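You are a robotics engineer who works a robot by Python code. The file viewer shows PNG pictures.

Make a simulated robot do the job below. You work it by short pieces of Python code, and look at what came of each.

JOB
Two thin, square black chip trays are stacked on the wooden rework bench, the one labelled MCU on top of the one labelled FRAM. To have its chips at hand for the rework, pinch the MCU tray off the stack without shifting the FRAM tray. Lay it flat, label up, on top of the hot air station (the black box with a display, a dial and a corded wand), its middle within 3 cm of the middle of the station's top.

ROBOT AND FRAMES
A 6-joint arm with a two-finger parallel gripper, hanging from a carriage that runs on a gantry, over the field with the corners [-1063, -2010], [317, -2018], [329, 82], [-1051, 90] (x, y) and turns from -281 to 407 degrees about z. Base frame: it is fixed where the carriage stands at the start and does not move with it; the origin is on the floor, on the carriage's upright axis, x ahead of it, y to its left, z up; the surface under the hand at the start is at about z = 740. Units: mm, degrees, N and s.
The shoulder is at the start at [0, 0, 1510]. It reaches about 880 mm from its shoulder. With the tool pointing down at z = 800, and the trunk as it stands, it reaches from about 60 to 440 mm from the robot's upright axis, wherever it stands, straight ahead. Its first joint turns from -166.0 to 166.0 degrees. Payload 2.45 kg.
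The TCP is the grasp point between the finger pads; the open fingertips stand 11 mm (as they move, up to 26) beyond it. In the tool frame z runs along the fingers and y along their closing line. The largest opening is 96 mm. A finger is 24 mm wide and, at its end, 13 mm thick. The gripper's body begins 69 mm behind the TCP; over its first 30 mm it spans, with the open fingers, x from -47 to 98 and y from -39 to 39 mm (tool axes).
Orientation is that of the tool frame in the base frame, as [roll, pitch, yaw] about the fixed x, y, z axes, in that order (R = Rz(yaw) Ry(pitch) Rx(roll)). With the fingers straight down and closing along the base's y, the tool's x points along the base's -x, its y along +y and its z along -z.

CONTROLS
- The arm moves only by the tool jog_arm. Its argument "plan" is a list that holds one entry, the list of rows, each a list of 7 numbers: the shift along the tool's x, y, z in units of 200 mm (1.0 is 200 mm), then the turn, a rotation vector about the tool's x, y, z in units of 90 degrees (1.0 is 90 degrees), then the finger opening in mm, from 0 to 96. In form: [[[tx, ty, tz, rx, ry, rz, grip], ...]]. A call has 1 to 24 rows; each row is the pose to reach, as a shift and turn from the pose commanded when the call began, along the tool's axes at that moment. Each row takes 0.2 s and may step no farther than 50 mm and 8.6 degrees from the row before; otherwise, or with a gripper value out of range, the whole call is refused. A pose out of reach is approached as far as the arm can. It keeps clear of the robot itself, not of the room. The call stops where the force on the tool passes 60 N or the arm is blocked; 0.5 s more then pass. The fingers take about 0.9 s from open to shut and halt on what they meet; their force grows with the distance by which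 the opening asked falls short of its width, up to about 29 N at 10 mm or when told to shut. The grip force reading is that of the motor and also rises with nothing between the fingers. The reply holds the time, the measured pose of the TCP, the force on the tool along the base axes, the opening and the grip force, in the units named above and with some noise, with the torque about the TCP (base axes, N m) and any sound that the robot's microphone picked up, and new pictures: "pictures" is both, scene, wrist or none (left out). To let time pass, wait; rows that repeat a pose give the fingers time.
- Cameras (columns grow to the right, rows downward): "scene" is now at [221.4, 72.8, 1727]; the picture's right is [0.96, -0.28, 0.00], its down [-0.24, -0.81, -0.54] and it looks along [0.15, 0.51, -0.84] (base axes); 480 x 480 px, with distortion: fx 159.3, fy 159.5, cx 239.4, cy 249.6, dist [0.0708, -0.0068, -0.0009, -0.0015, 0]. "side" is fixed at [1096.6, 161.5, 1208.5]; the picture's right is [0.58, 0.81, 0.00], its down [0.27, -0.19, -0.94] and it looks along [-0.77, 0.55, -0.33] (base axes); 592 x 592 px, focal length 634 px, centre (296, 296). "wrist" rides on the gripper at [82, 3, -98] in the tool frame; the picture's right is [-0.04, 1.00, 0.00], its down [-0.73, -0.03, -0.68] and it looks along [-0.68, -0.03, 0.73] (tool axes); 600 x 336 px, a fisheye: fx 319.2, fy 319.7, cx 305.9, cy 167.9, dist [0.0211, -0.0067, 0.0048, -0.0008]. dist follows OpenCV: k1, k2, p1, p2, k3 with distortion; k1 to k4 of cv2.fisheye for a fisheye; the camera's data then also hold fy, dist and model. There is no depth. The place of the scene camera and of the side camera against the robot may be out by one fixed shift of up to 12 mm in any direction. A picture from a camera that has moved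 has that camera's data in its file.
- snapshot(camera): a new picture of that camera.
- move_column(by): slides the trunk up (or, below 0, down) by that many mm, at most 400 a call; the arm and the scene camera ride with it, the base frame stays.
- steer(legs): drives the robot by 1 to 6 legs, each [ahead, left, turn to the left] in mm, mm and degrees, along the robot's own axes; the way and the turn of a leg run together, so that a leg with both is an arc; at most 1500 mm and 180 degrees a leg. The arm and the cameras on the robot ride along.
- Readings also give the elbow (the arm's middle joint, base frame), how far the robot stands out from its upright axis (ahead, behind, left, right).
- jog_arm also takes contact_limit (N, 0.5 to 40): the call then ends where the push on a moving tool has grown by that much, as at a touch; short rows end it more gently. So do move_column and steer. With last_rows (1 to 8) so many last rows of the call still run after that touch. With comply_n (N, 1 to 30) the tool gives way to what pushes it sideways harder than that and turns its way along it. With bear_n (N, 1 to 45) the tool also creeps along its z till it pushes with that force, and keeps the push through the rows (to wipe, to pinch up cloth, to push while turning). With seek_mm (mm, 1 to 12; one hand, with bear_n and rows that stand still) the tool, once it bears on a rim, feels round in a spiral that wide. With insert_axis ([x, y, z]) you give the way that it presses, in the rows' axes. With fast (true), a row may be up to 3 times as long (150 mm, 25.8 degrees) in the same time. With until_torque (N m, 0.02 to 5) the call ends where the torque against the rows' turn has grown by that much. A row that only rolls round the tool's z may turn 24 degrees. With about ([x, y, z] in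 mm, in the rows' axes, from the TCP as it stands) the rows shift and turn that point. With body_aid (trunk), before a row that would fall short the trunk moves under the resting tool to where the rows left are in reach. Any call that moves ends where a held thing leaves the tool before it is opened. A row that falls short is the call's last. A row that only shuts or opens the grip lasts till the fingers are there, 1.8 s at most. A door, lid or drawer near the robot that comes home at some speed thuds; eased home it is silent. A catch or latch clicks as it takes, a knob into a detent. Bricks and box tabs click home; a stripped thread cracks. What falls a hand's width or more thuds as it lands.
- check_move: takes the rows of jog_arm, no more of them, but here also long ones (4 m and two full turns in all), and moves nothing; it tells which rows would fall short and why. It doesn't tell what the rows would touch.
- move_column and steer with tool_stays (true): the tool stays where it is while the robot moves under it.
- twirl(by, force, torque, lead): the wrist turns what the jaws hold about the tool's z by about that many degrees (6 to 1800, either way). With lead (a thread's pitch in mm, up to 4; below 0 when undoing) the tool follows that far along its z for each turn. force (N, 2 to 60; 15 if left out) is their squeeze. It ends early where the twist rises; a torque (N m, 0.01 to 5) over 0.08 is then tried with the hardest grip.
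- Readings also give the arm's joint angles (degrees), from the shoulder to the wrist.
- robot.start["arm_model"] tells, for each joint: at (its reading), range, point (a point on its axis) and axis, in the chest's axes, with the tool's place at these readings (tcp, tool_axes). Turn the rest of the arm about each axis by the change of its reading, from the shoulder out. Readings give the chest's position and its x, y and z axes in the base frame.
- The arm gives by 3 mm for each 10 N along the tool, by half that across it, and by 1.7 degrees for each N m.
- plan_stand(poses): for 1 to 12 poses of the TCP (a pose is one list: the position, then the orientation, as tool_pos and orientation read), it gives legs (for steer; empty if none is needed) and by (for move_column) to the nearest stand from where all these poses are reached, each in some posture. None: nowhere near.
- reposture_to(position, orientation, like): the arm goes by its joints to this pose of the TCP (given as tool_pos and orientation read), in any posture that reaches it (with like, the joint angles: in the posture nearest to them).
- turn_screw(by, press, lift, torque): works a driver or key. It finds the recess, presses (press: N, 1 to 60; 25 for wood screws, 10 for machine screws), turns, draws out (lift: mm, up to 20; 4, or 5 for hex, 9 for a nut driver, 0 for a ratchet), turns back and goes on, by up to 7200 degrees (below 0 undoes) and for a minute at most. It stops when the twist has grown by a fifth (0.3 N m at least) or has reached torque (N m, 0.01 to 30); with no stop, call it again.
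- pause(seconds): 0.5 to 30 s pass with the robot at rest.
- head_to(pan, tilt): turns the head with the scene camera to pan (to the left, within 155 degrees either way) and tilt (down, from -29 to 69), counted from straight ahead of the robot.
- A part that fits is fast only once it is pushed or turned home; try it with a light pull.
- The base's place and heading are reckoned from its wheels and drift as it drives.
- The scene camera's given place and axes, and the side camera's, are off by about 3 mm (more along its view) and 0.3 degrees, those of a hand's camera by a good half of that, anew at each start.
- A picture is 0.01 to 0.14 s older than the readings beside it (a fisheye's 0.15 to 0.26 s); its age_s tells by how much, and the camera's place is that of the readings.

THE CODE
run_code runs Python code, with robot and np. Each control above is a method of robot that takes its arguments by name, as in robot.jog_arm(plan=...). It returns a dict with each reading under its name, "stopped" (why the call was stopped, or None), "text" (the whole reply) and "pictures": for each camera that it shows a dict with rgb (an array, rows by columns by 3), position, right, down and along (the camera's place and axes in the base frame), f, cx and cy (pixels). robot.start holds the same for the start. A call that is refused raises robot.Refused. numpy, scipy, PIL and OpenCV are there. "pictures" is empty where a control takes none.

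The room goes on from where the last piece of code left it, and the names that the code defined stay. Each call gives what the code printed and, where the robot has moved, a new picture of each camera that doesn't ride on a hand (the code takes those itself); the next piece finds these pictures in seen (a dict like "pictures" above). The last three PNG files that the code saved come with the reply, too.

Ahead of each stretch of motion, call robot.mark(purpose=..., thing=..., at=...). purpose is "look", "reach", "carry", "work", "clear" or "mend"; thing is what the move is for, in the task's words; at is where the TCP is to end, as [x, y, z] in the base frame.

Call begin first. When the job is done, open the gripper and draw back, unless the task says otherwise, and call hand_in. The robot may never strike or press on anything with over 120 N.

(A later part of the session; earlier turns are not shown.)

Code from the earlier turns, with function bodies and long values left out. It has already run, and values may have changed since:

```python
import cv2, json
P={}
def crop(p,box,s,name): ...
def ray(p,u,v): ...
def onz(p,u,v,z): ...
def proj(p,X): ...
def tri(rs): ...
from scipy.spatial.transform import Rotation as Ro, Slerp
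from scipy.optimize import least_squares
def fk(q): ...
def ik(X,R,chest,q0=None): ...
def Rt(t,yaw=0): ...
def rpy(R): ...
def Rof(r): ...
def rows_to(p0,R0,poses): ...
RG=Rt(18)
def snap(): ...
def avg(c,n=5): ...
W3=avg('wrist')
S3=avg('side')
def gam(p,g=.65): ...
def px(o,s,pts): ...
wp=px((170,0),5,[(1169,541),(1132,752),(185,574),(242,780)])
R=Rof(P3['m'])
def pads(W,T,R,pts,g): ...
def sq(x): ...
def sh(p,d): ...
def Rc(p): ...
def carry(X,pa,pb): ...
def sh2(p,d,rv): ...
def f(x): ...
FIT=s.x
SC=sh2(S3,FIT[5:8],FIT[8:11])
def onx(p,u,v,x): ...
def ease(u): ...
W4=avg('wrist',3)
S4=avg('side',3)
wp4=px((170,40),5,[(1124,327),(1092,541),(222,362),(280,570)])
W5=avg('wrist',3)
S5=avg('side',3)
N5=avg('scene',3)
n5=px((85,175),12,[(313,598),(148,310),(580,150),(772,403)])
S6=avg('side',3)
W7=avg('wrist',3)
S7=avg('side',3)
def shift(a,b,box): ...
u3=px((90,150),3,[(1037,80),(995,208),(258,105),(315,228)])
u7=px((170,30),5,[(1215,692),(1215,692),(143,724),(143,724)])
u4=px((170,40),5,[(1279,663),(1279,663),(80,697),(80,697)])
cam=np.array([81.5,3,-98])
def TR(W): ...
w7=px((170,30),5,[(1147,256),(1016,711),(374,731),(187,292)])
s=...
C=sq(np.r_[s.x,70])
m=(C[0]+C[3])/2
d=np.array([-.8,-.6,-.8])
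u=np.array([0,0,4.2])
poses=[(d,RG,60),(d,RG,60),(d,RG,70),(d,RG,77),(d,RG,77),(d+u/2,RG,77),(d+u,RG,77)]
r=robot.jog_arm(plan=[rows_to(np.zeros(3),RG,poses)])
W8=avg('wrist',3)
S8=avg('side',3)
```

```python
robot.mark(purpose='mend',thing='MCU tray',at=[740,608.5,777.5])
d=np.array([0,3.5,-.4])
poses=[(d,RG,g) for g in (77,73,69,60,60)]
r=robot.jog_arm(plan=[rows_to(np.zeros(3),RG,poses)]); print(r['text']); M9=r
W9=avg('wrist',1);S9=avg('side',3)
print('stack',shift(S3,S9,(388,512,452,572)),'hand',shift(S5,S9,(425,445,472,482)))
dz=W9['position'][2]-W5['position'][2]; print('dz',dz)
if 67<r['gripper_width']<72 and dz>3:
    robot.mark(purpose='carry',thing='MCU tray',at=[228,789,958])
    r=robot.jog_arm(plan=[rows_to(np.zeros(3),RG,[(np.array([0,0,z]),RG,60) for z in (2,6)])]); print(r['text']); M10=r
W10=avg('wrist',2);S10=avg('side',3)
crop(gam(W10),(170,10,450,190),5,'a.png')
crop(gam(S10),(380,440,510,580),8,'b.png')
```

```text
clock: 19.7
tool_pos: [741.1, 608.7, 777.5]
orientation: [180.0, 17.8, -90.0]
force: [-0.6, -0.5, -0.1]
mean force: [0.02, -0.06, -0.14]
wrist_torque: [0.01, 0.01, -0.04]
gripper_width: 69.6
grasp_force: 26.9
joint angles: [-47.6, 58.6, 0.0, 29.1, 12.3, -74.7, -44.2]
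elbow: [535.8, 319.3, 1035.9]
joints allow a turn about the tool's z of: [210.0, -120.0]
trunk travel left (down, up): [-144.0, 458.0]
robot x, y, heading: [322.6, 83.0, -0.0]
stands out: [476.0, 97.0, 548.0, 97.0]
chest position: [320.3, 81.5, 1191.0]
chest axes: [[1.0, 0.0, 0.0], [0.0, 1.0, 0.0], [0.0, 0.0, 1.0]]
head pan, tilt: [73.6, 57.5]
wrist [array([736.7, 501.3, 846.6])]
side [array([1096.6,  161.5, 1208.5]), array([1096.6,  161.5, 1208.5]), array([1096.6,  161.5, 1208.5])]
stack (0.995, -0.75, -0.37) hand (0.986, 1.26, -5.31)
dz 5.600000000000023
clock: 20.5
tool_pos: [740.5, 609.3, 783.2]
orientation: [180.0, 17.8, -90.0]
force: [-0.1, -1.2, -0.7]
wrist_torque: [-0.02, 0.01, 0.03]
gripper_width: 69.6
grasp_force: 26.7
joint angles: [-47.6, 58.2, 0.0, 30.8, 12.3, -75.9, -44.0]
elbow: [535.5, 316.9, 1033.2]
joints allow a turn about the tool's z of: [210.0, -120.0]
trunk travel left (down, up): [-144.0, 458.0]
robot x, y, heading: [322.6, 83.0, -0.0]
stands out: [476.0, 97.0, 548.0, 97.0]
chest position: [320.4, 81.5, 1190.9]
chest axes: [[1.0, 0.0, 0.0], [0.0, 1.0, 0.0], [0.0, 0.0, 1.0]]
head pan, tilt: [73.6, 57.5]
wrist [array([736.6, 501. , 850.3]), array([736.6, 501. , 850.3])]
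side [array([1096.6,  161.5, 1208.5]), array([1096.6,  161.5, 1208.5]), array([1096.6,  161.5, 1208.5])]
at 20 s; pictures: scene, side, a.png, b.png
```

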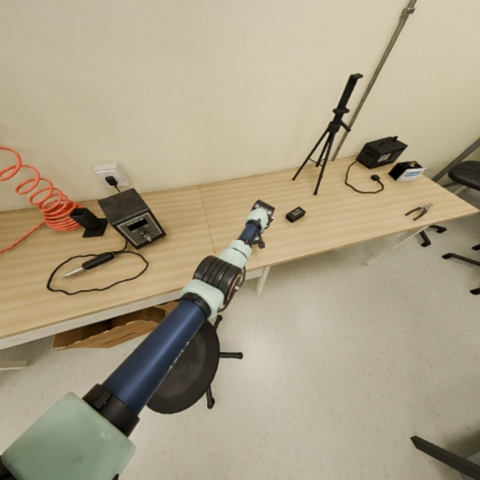

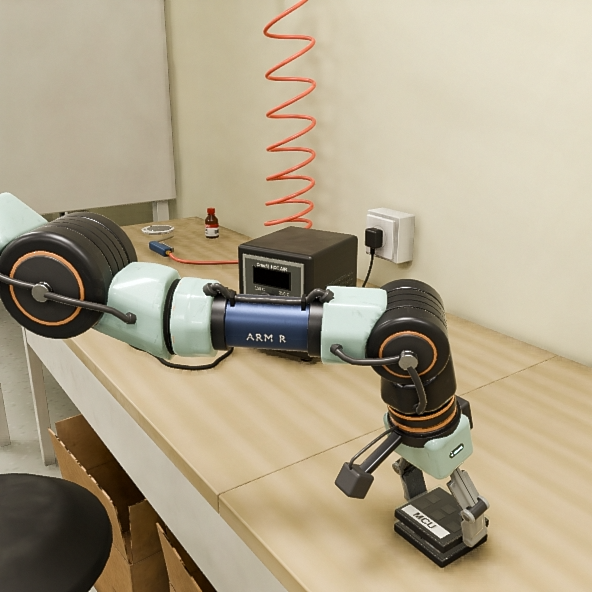

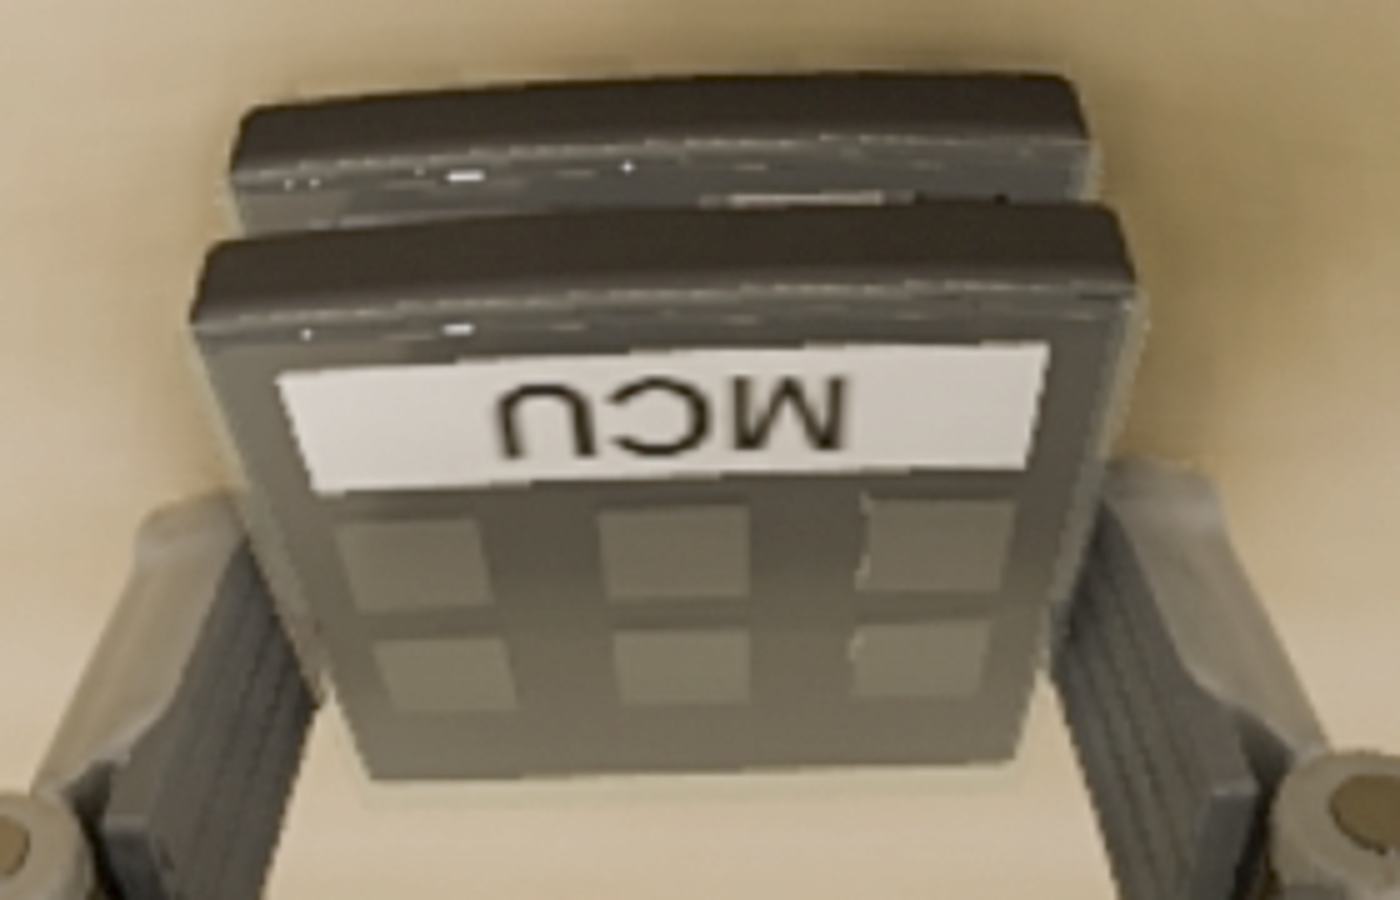

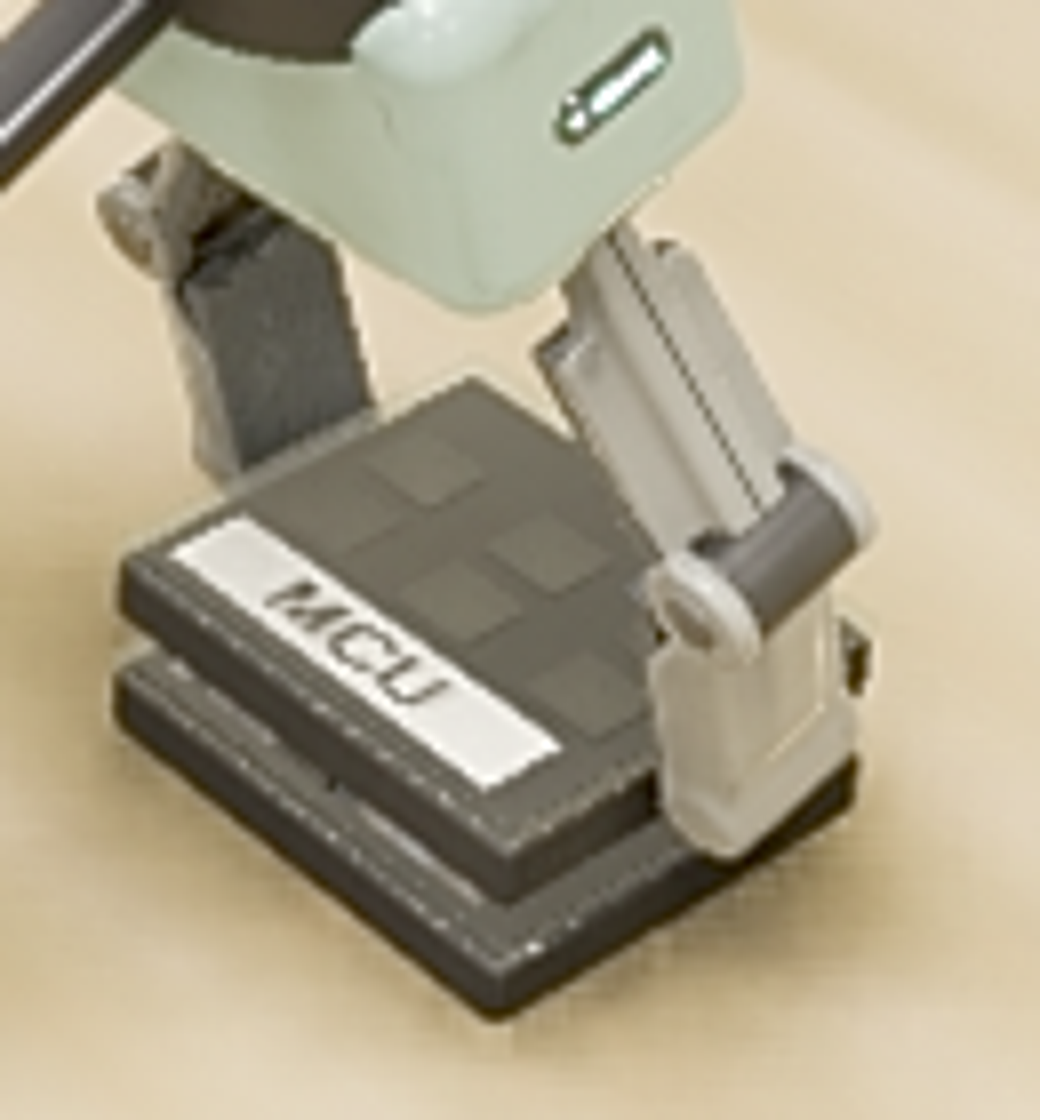

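```python
p0=np.array([740.3,609,783.]);ch=np.array(r['chest position'])
YAW=23
RP=Rt(18,YAW)
off=Ro.from_euler('z',YAW,degrees=True).apply([0,5.5,0])
p1=np.array([228,794.5,982.])-off
a0,a1=[np.arctan2(*(p-ch)[[1,0]]) for p in (p0,p1)];r0,r1=[np.linalg.norm((p-ch)[:2]) for p in (p0,p1)]
N=24;poses=[];q=r['joint angles'];last=p0
for k in range(1,N+1):
    s=ease((k-2)/(N-2));a=a0+(a1-a0)*s;rad=r0+(r1-r0)*s
    z=p0[2]+(1005-p0[2])*ease(k/16)-(1005-p1[2])*ease((k-18)/6)
    X=np.array([ch[0]+rad*np.cos(a),ch[1]+rad*np.sin(a),z]);poses.append((X,Rt(18,YAW*s),60))
    q,e,el=ik(X,poses[-1][1],ch,q);print(X,round(np.linalg.norm(X-last)),q,round(e,1),el);last=X
rows=rows_to(p0,RG,poses)
c=robot.check_move(plan=[rows])['text'];print(c)
if 'every row is in reach' in c:
    robot.mark(purpose='carry',thing='MCU tray',at=[float(p1[0]),float(p1[1]),958])
    r=robot.jog_arm(plan=[rows]); print(r['text']); M11=r
    W11=avg('wrist',2);S11=avg('side',3);N11=avg('scene',2)
    crop(gam(W11),(0,0,600,336),2,'a.png')
    crop(gam(S11),(220,160,380,290),8,'b.png')
    print(shift(W10,W11,(220,70,390,160)))
```

```text
[740.3 609.  785.1] 2 [-47.6  57.4   0.   32.8  12.4 -77.  -43.8] 0.0 [ 535.   316.1 1031. ]
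[740.3 609.  791.4] 6 [-47.6  57.1   0.   34.6  12.3 -78.5 -43.5] 0.0 [ 534.5  315.5 1029.4]
[738.3 610.9 801.7] 11 [-47.8  56.9   0.   37.   12.2 -80.6 -42.9] 0.0 [ 533.   315.9 1028. ]
[732.2 616.4 815.5] 16 [-48.5  56.9   0.   39.7  12.  -83.1 -42. ] 0.0 [ 530.   318.5 1027.9]
[722.  625.2 832.3] 22 [-49.7  57.1   0.   42.2  11.8 -85.7 -40.8] 0.0 [ 525.5  323.5 1029.5]
[707.8 637.1 851.5] 27 [-51.4  57.8   0.   44.5  11.6 -88.4 -39.4] 0.0 [ 519.7  330.7 1033.1]
[689.5 651.4 872.3] 31 [-53.4  58.8   0.   46.3  11.3 -91.  -37.8] 0.0 [ 512.3  339.8 1038.8]
[667.3 667.6 894. ] 35 [-55.8  60.2   0.   47.6  11.  -93.4 -36.1] 0.0 [ 503.2  350.6 1046.5]
[641.2 684.8 915.7] 38 [-58.6  61.8   0.   48.4  10.7 -95.5 -34.3] 0.0 [ 492.2  362.4 1055.8]
[611.7 702.3 936.5] 40 [-61.6  63.6   0.   48.5  10.3 -97.2 -32.5] 0.0 [ 479.1  374.7 1066.3]
[579.1 719.4 955.7] 41 [-64.8  65.5   0.   48.2   9.9 -98.4 -30.7] 0.0 [ 464.2  386.7 1077.4]
[544.1 735.4 972.5] 42 [-68.1  67.4   0.   47.5   9.5 -99.3 -28.9] 0.0 [ 447.4  397.8 1088.4]
[507.3 749.8 986.3] 42 [-71.6  69.1   0.   46.4   9.  -99.7 -27.2] 0.0 [ 429.2  407.6 1098.8]
[469.7 762.1 996.6] 41 [-75.   70.6   0.   45.2   8.5 -99.7 -25.6] 0.0 [ 410.2  415.8 1107.8]
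[ 432.   772.  1002.9] 39 [-78.3  71.8   0.   43.8   8.  -99.3 -24. ] 0.0 [ 390.8  422.  1114.9]
[ 395.2  779.6 1005. ] 38 [-81.5  72.6   0.   42.6   7.5 -98.6 -22.5] 0.0 [ 371.7  426.4 1119.6]
[ 360.4  785.  1005. ] 35 [-84.6  73.1   0.   41.3   7.  -97.8 -21.2] 0.0 [ 353.5  429.3 1123. ]
[ 328.2  788.3 1005. ] 32 [-87.3  73.7   0.   40.2   6.6 -97.  -20. ] 0.0 [ 336.8  431.1 1126.3]
[ 299.7  790.  1003.5] 29 [-89.7  74.    0.   39.1   6.2 -96.1 -18.9] 0.0 [ 322.   431.9 1128.4]
[275.4 790.6 999.2] 25 [-91.8  74.    0.   38.2   5.9 -95.2 -18. ] 0.0 [ 309.4  431.8 1128.6]
[255.9 790.5 993.5] 20 [-93.4  73.9   0.   37.5   5.6 -94.2 -17.3] 0.0 [ 299.4  431.1 1127.5]
[241.7 790.  987.8] 15 [-94.7  73.6   0.   36.9   5.5 -93.3 -16.8] 0.0 [ 292.1  430.3 1126. ]
[233.1 789.6 983.5] 10 [-95.4  73.4   0.   36.5   5.3 -92.7 -16.5] 0.0 [ 287.6  429.7 1124.7]
[230.1 789.4 982. ] 3 [-95.6  73.3   0.   36.4   5.3 -92.5 -16.3] 0.0 [ 286.2  429.5 1124.3]
every row is in reach
clock: 25.5
tool_pos: [231.6, 788.2, 981.7]
orientation: [-179.9, 18.0, -66.9]
force: [0.5, -0.9, -0.6]
wrist_torque: [-0.02, -0.03, 0.01]
gripper_width: 69.6
grasp_force: 26.6
joint angles: [-95.6, 73.4, 0.0, 36.2, 5.2, -92.3, -16.4]
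elbow: [286.3, 428.2, 1123.4]
joints allow a turn about the tool's z of: [180.0, -150.0]
trunk travel left (down, up): [-144.0, 458.0]
robot x, y, heading: [322.6, 83.0, -0.0]
stands out: [329.0, 140.0, 743.0, 94.0]
chest position: [320.3, 81.4, 1190.9]
chest axes: [[1.0, 0.0, 0.0], [0.0, 1.0, -0.0001], [0.0, 0.0001, 1.0]]
head pan, tilt: [73.6, 57.5]
wrist [array([ 270.5,  687.8, 1050.1]), array([ 270.5,  687.8, 1050.1])]
side [array([1096.6,  161.5, 1208.5]), array([1096.6,  161.5, 1208.5]), array([1096.6,  161.5, 1208.5])]
scene [array([ 541.8,  153.3, 1408.2]), array([ 541.8,  153.3, 1408.2])]
(0.968, 0.03, 0.04)
at 26 s; pictures: scene, side, a.png, b.png
```

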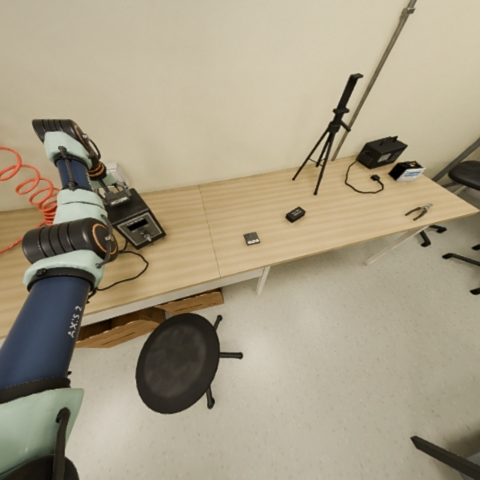

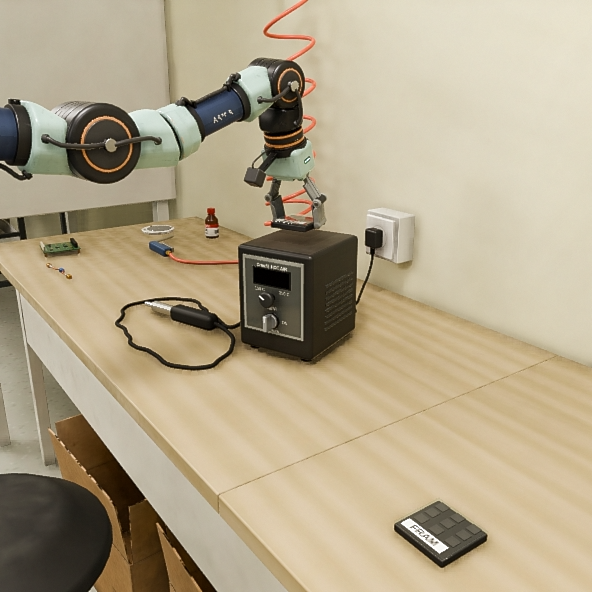

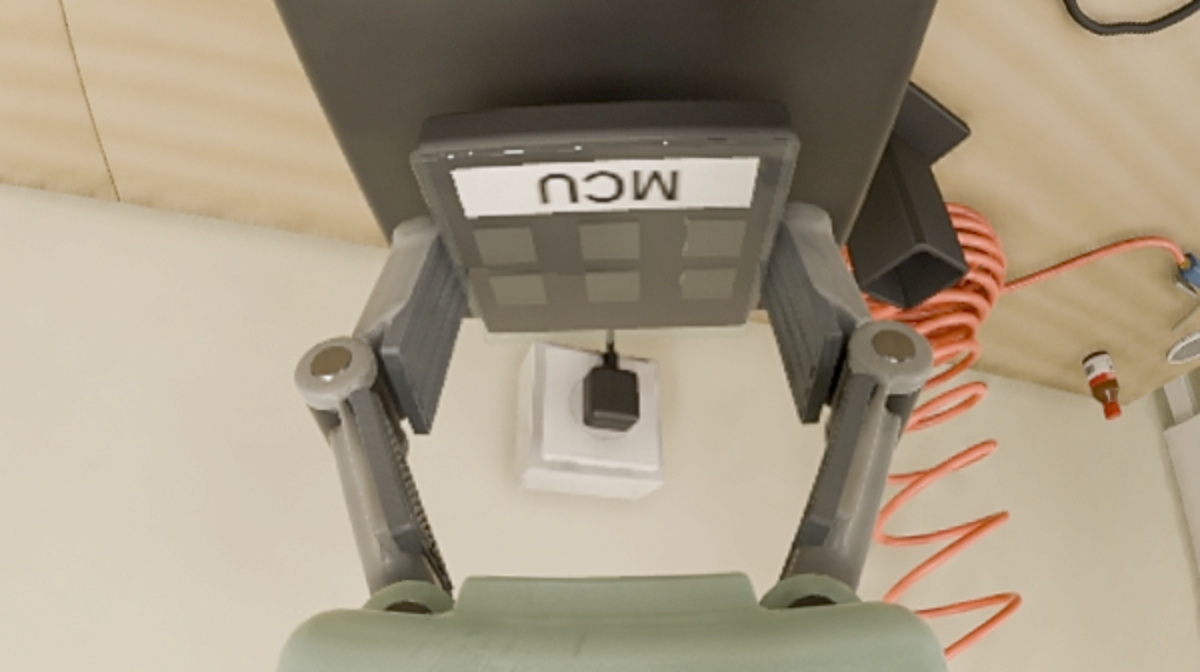

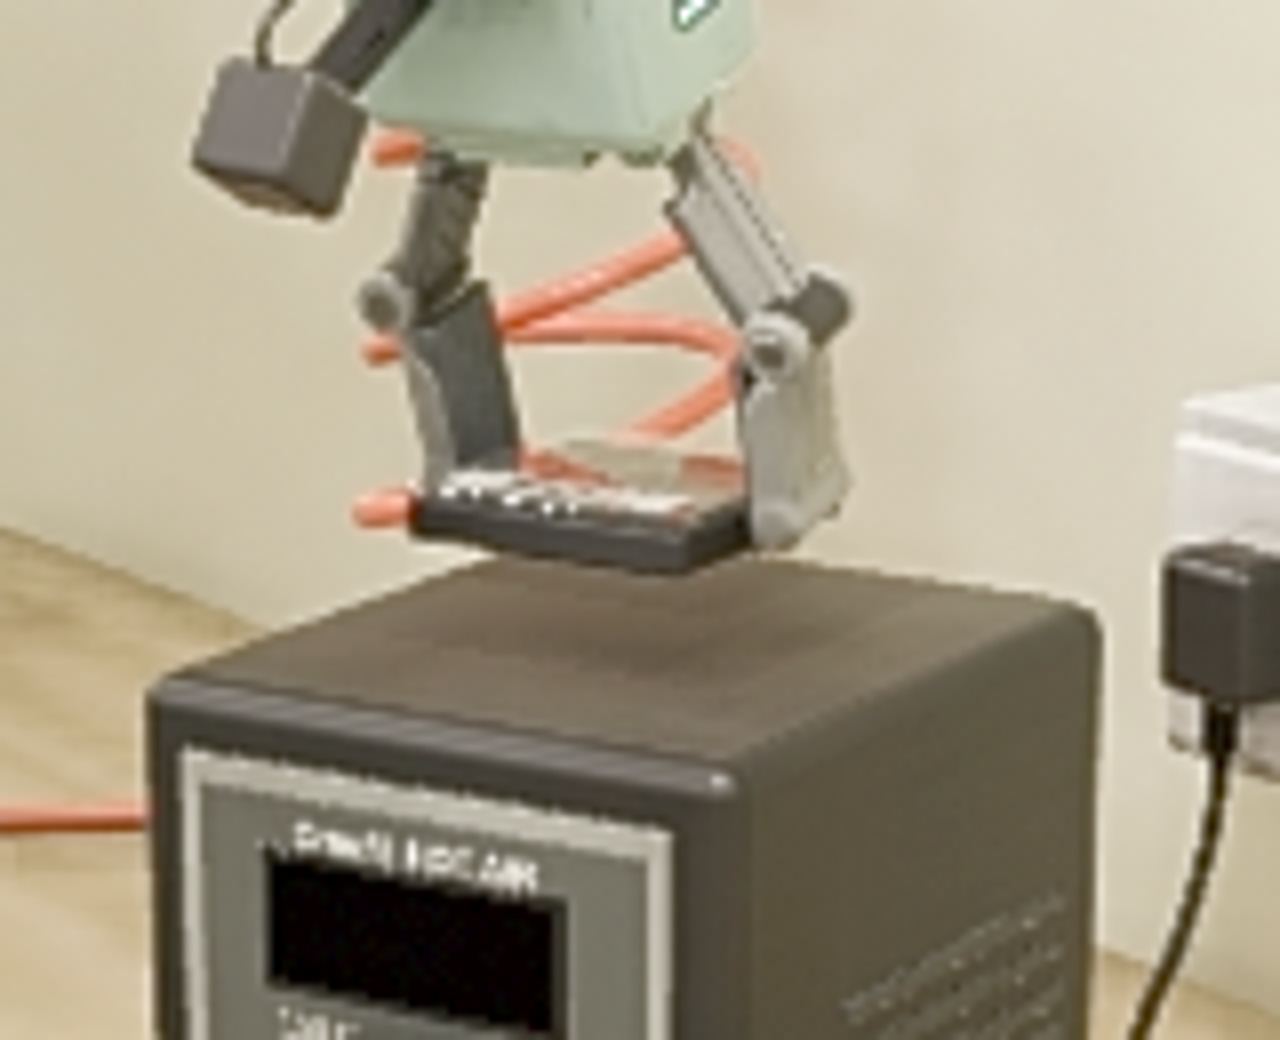

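```python
Rz=Ro.from_euler('z',YAW,degrees=True).as_matrix()
ctr=np.array([228,794.5,930])
e=np.array([Rz.T@(onz(W11,x/2-.5,y/2-.5,930)-ctr) for x,y in [(275,1),(390,245),(938,1),(843,245)]]);print(e,e[:,0].mean())
if abs(e[:,0].mean())<8:
    poses=[(np.array([0,0,-z]),RP,60) for z in (4,9,13,16,18,20,21.5,23,24.5,26,27.5,29,30.5,32)]
    r=robot.jog_arm(plan=[rows_to(np.zeros(3),RP,poses)],contact_limit=2.5); print(r['text']); M12=r
    W12=avg('wrist',2);S12=avg('side',3)
    crop(gam(W12),(0,0,600,336),2,'a.png')
    crop(gam(S12),(220,160,380,290),8,'b.png')
    print(shift(W11,W12,(220,70,390,160)))
```

```text
[[ 71.9 -54.2   0. ]
 [ 72.1  35.7   0. ]
 [-72.7 -47.2   0. ]
 [-71.5  43.1   0. ]] -0.055260647418993614
clock: 28.1
tool_pos: [231.3, 788.6, 957.3]
orientation: [180.0, 17.8, -67.0]
force: [0.1, -1.4, 0.9]
wrist_torque: [-0.04, 0.02, -0.01]
gripper_width: 69.6
grasp_force: 27.0
joint angles: [-95.6, 71.5, 0.0, 35.8, 5.3, -90.1, -16.6]
elbow: [288.0, 421.7, 1115.3]
joints allow a turn about the tool's z of: [180.0, -150.0]
trunk travel left (down, up): [-145.0, 457.0]
robot x, y, heading: [322.6, 83.0, -0.0]
stands out: [329.0, 140.0, 743.0, 94.0]
chest position: [320.4, 81.5, 1190.9]
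chest axes: [[1.0, 0.0, 0.0], [0.0, 1.0, 0.0], [0.0, 0.0, 1.0]]
head pan, tilt: [73.6, 57.5]
stopped in row 10: the force on the tool changed by as much as was asked; the commanded pose now lies on the row's line, as far along as the tool got
wrist [array([ 270. ,  687.6, 1024.8]), array([ 270. ,  687.6, 1024.8])]
side [array([1096.6,  161.5, 1208.5]), array([1096.6,  161.5, 1208.5]), array([1096.6,  161.5, 1208.5])]
(0.996, -0.01, 0.01)
at 28 s; pictures: scene, side, a.png, b.png
```

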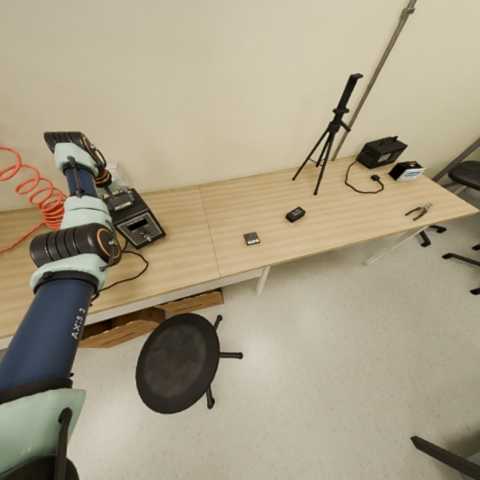

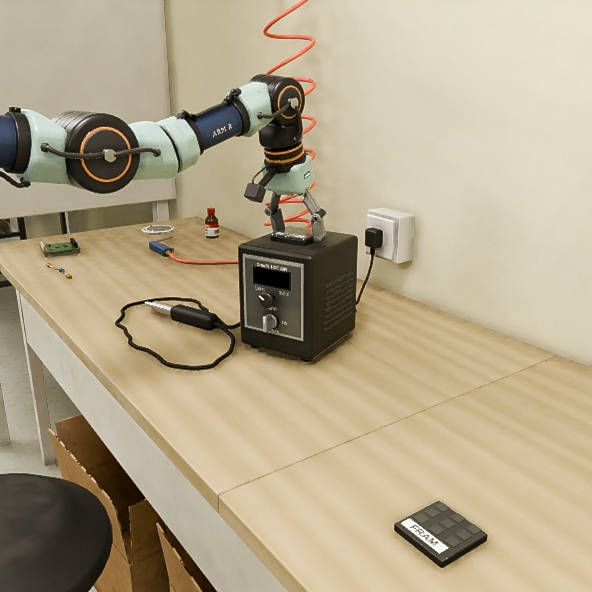

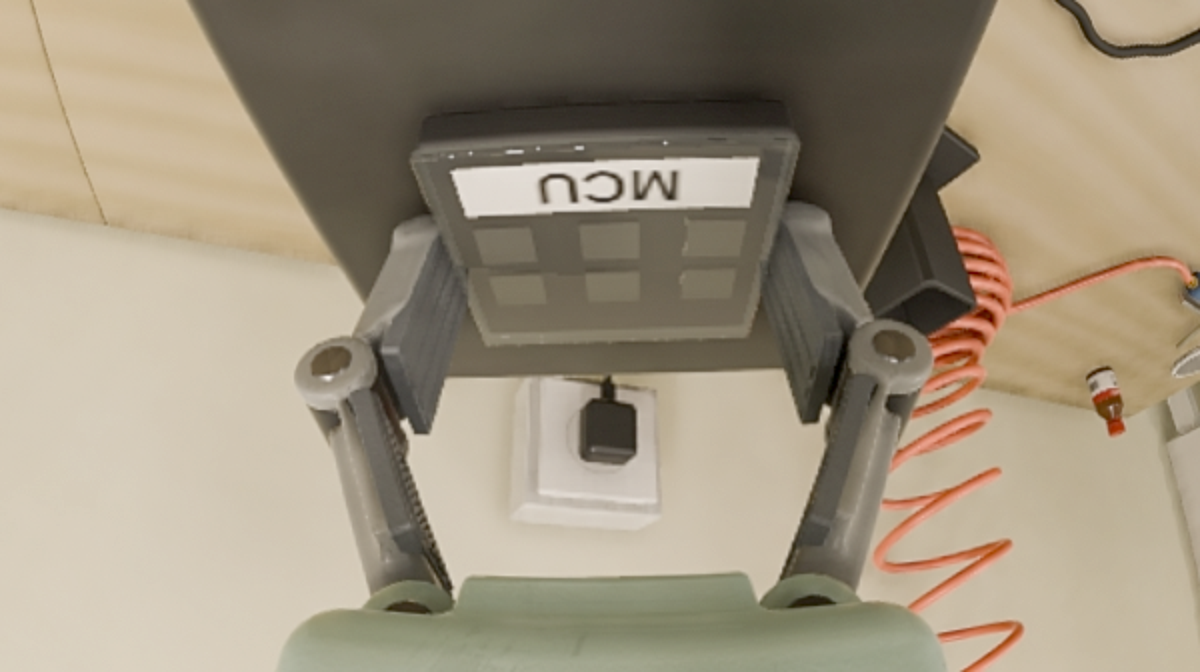

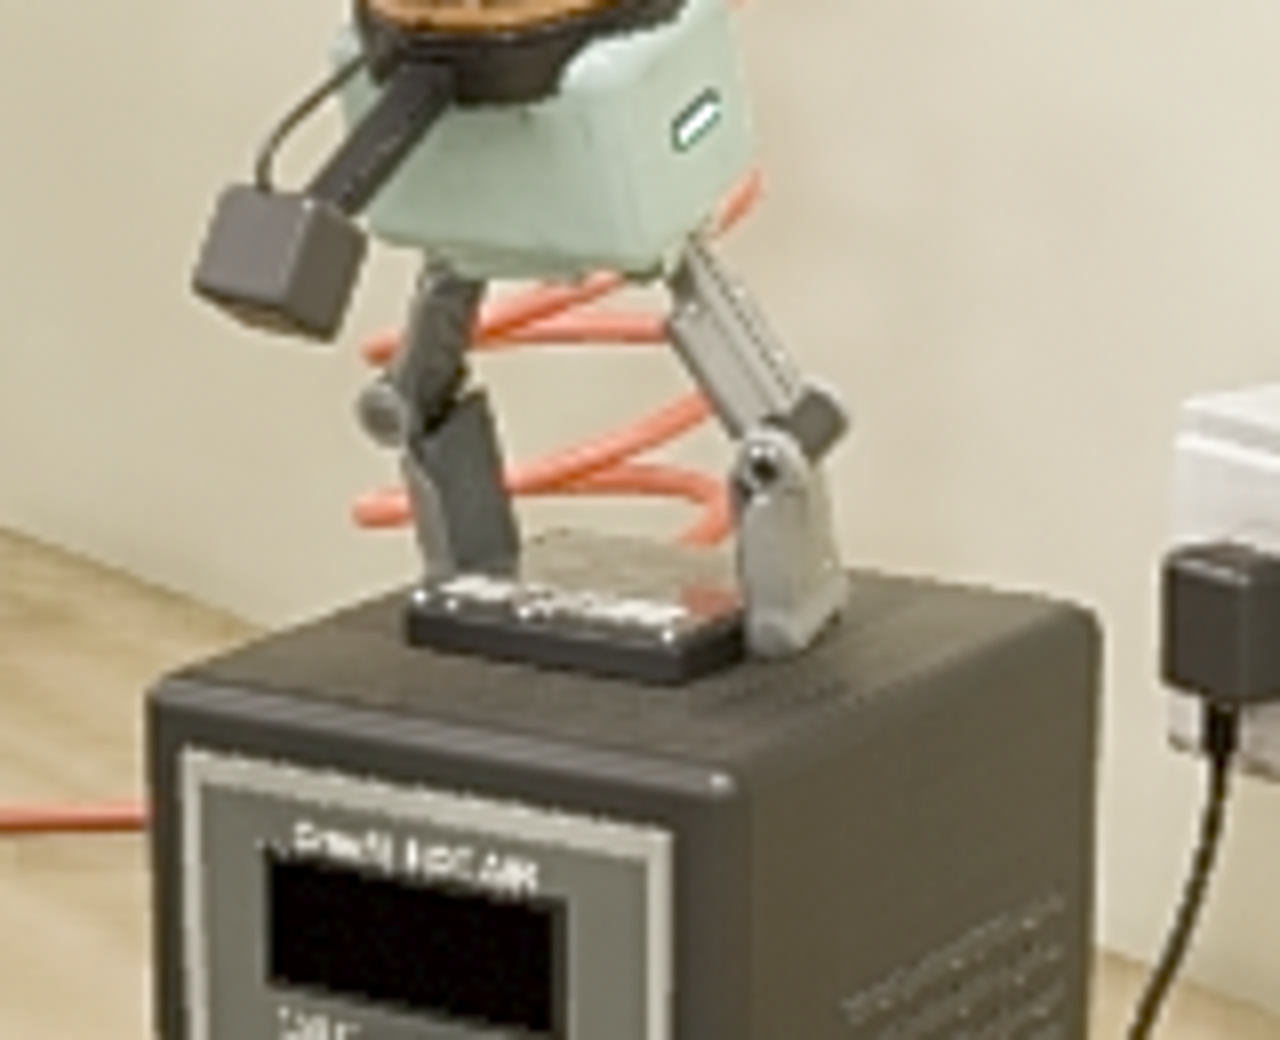

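```python
back=-RP[:,2]*95
robot.mark(purpose='clear',thing='MCU tray',at=[float(v) for v in np.array(M12['tool_pos'])+back])
poses=[(np.zeros(3),RP,g) for g in (70,80,90)]+[(back*ease(k/7),RP,96) for k in range(1,8)]
rows=rows_to(np.zeros(3),RP,poses)
c=robot.check_move(plan=[rows])['text'];print(c)
if 'every row is in reach' in c:
    r=robot.jog_arm(plan=[rows]); print(r['text'])
W13=avg('wrist',2);S13=avg('side',4);N13=avg('scene',4)
crop(gam(N13),(85,170,180,255),12,'a.png')
crop(gam(S13),(220,160,380,290),8,'b.png')
crop(gam(W13),(0,0,600,336),2,'c.png')
```

```text
every row is in reach
clock: 30.6
tool_pos: [242.3, 763.3, 1048.5]
orientation: [180.0, 17.8, -67.0]
force: [-0.1, 0.3, 0.1]
wrist_torque: [0.02, -0.02, -0.03]
gripper_width: 96.2
grasp_force: 0.0
joint angles: [-94.7, 72.8, 0.0, 51.1, 5.8, -106.7, -15.7]
elbow: [291.2, 428.1, 1121.1]
joints allow a turn about the tool's z of: [180.0, -150.0]
trunk travel left (down, up): [-145.0, 457.0]
robot x, y, heading: [322.6, 83.0, -0.0]
stands out: [329.0, 140.0, 720.0, 94.0]
chest position: [320.3, 81.6, 1191.0]
chest axes: [[1.0, 0.0, 0.0], [0.0, 1.0, 0.0], [0.0, 0.0, 1.0]]
head pan, tilt: [73.6, 57.5]
wrist [array([ 281.3,  662.4, 1117.4]), array([ 281.3,  662.4, 1117.4])]
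side [array([1096.6,  161.5, 1208.5]), array([1096.6,  161.5, 1208.5]), array([1096.6,  161.5, 1208.5]), array([1096.6,  161.5, 1208.5])]
scene [array([ 541.8,  153.4, 1408.2]), array([ 541.8,  153.4, 1408.2]), array([ 541.8,  153.4, 1408.2]), array([ 541.8,  153.4, 1408.2])]
at 31 s; pictures: scene, side, a.png, b.png, c.png
```

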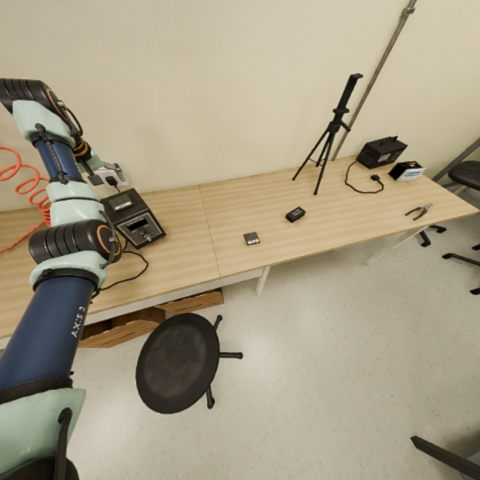

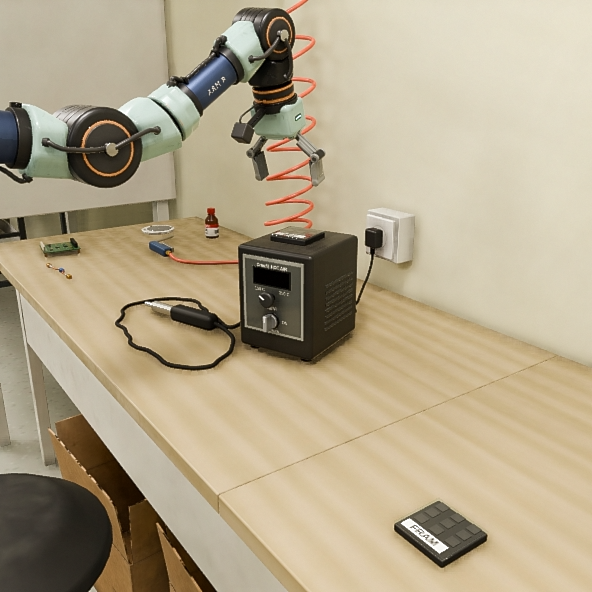

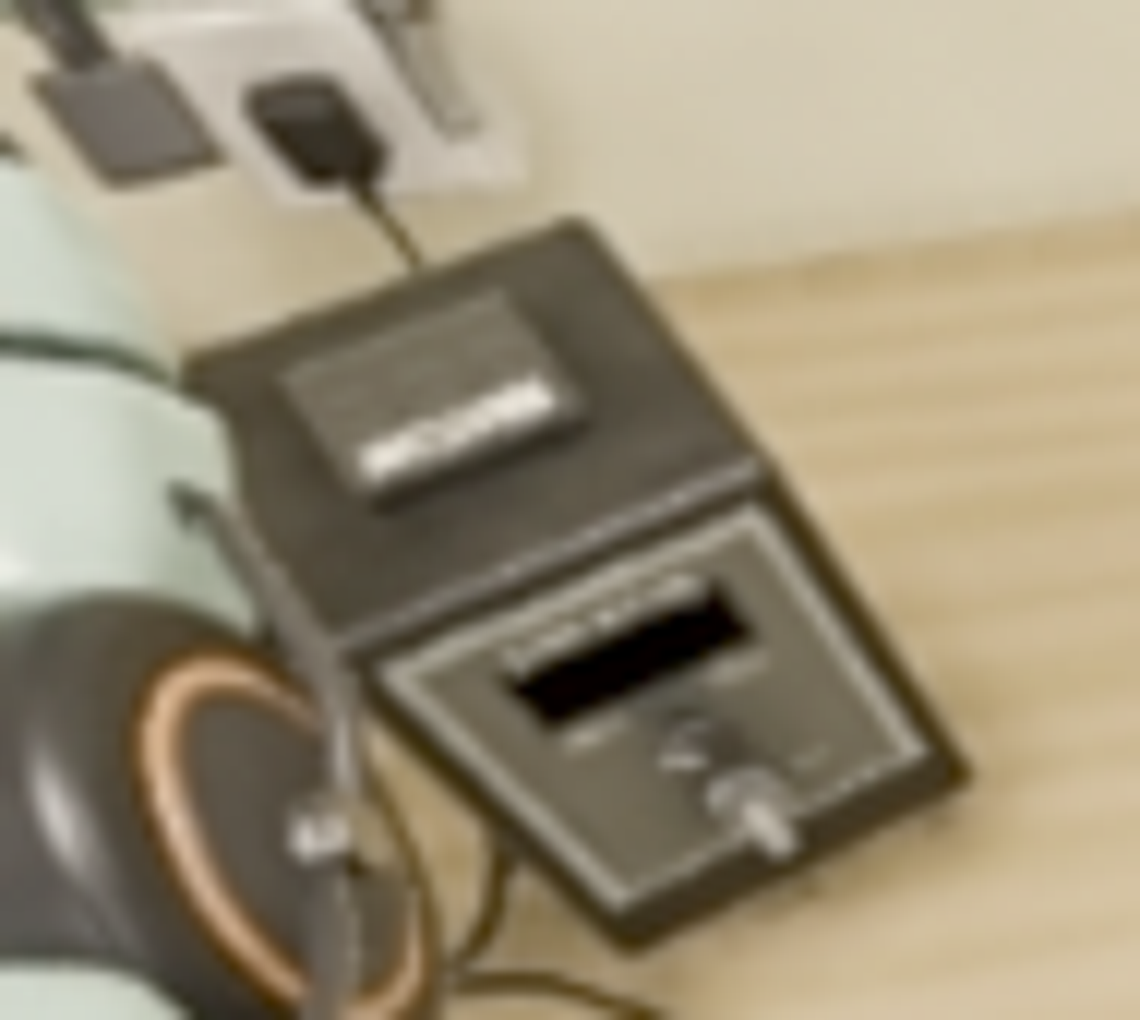

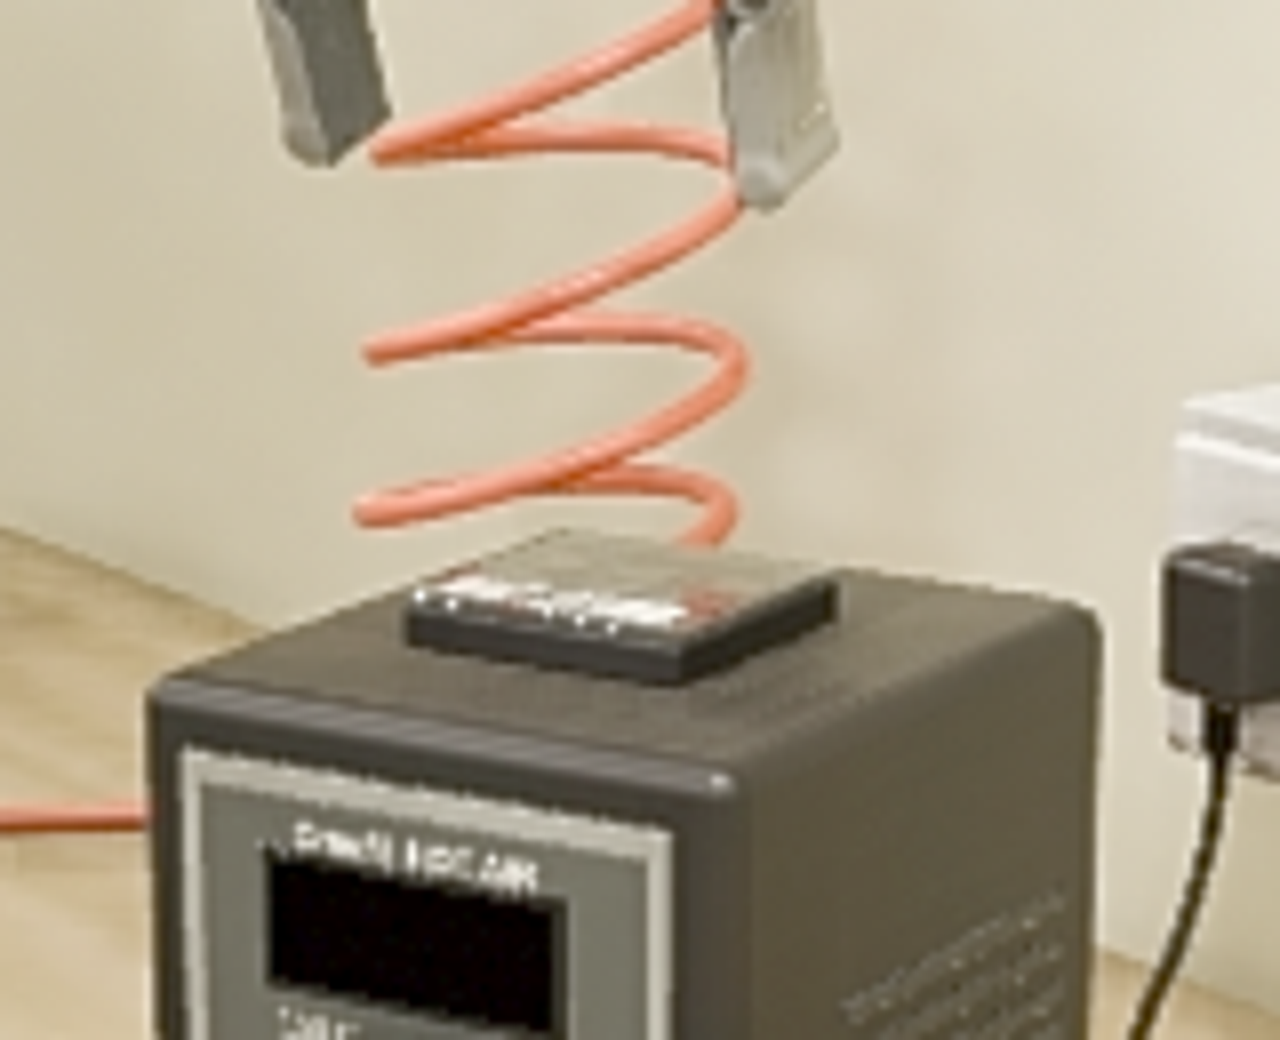

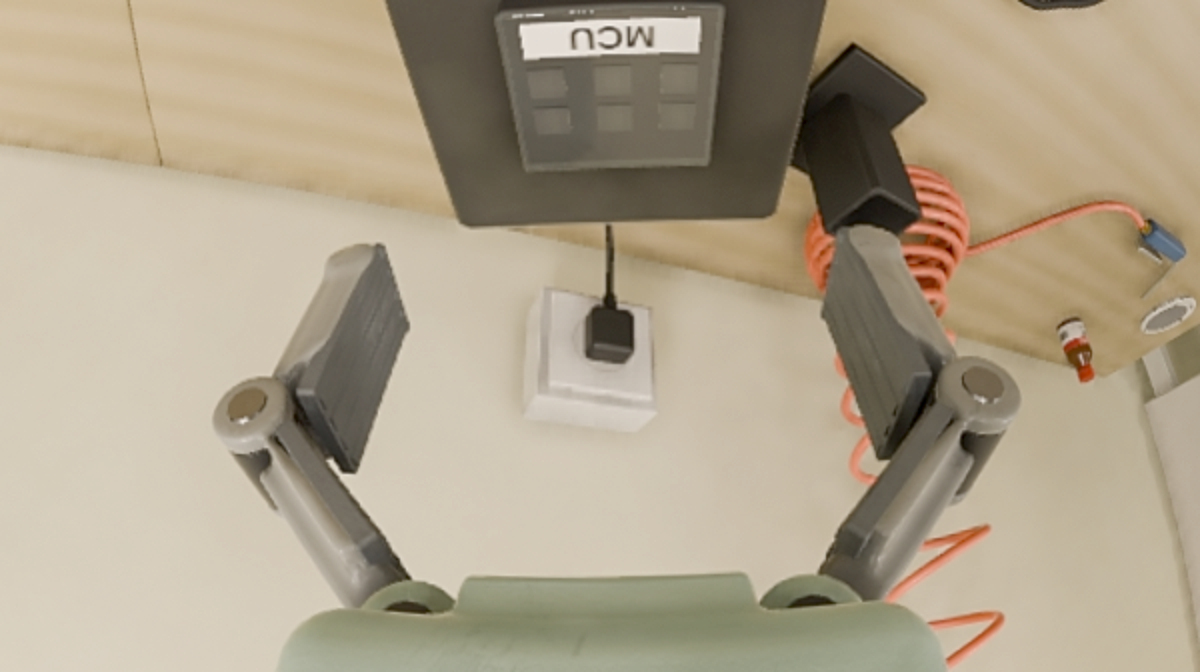

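```python
tc=np.mean([onz(N13,*a,941) for a in px((85,170),12,[(365,497),(277,378),(502,288),(585,408)])],0)
sc_=np.mean([onz(N5,*a,930) for a in n5],0)
print(tc,sc_,np.linalg.norm((tc-sc_)[:2]))
print(np.mean([onz(W13,*a,941) for a in px((0,0),2,[(495,12),(725,4),(709,166),(524,172)])],0))
print('FRAM bottom corner px shift',shift(P['side'],S13,(430,562,456,574)),'station',shift(P['side'],S13,(235,255,360,368)))
box=(380,480,505,580)
im=np.hstack([gam(P['side'])[480:580,380:505],gam(S13)[480:580,380:505]])
crop(im,(0,0,250,100),6,'a.png')
```

```text
[226.6 794.6 941. ] [228.3 794.4 930. ] 1.6960329211229812
[228.1 795.3 941. ]
FRAM bottom corner px shift (0.993, -0.64, -0.21) station (0.997, -0.0, 0.02)
at 31 s; pictures: a.png
```

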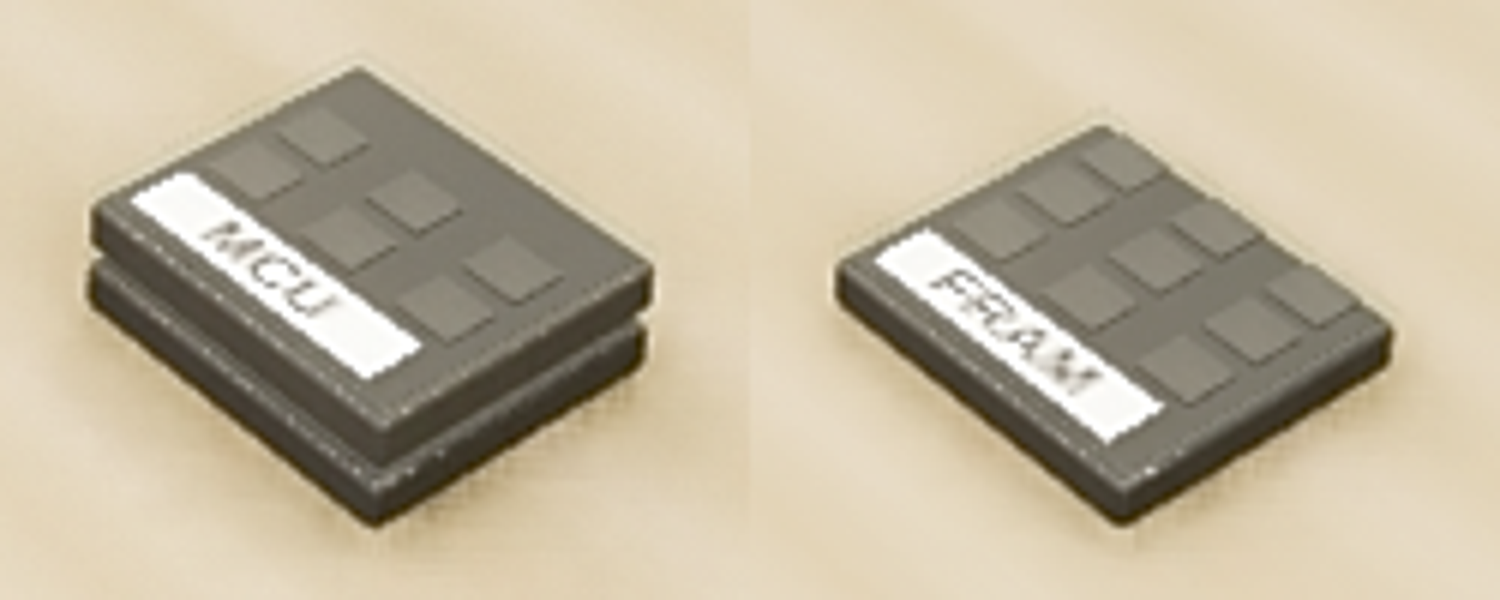

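Request:
hand_in()

```text
Handed in.
```

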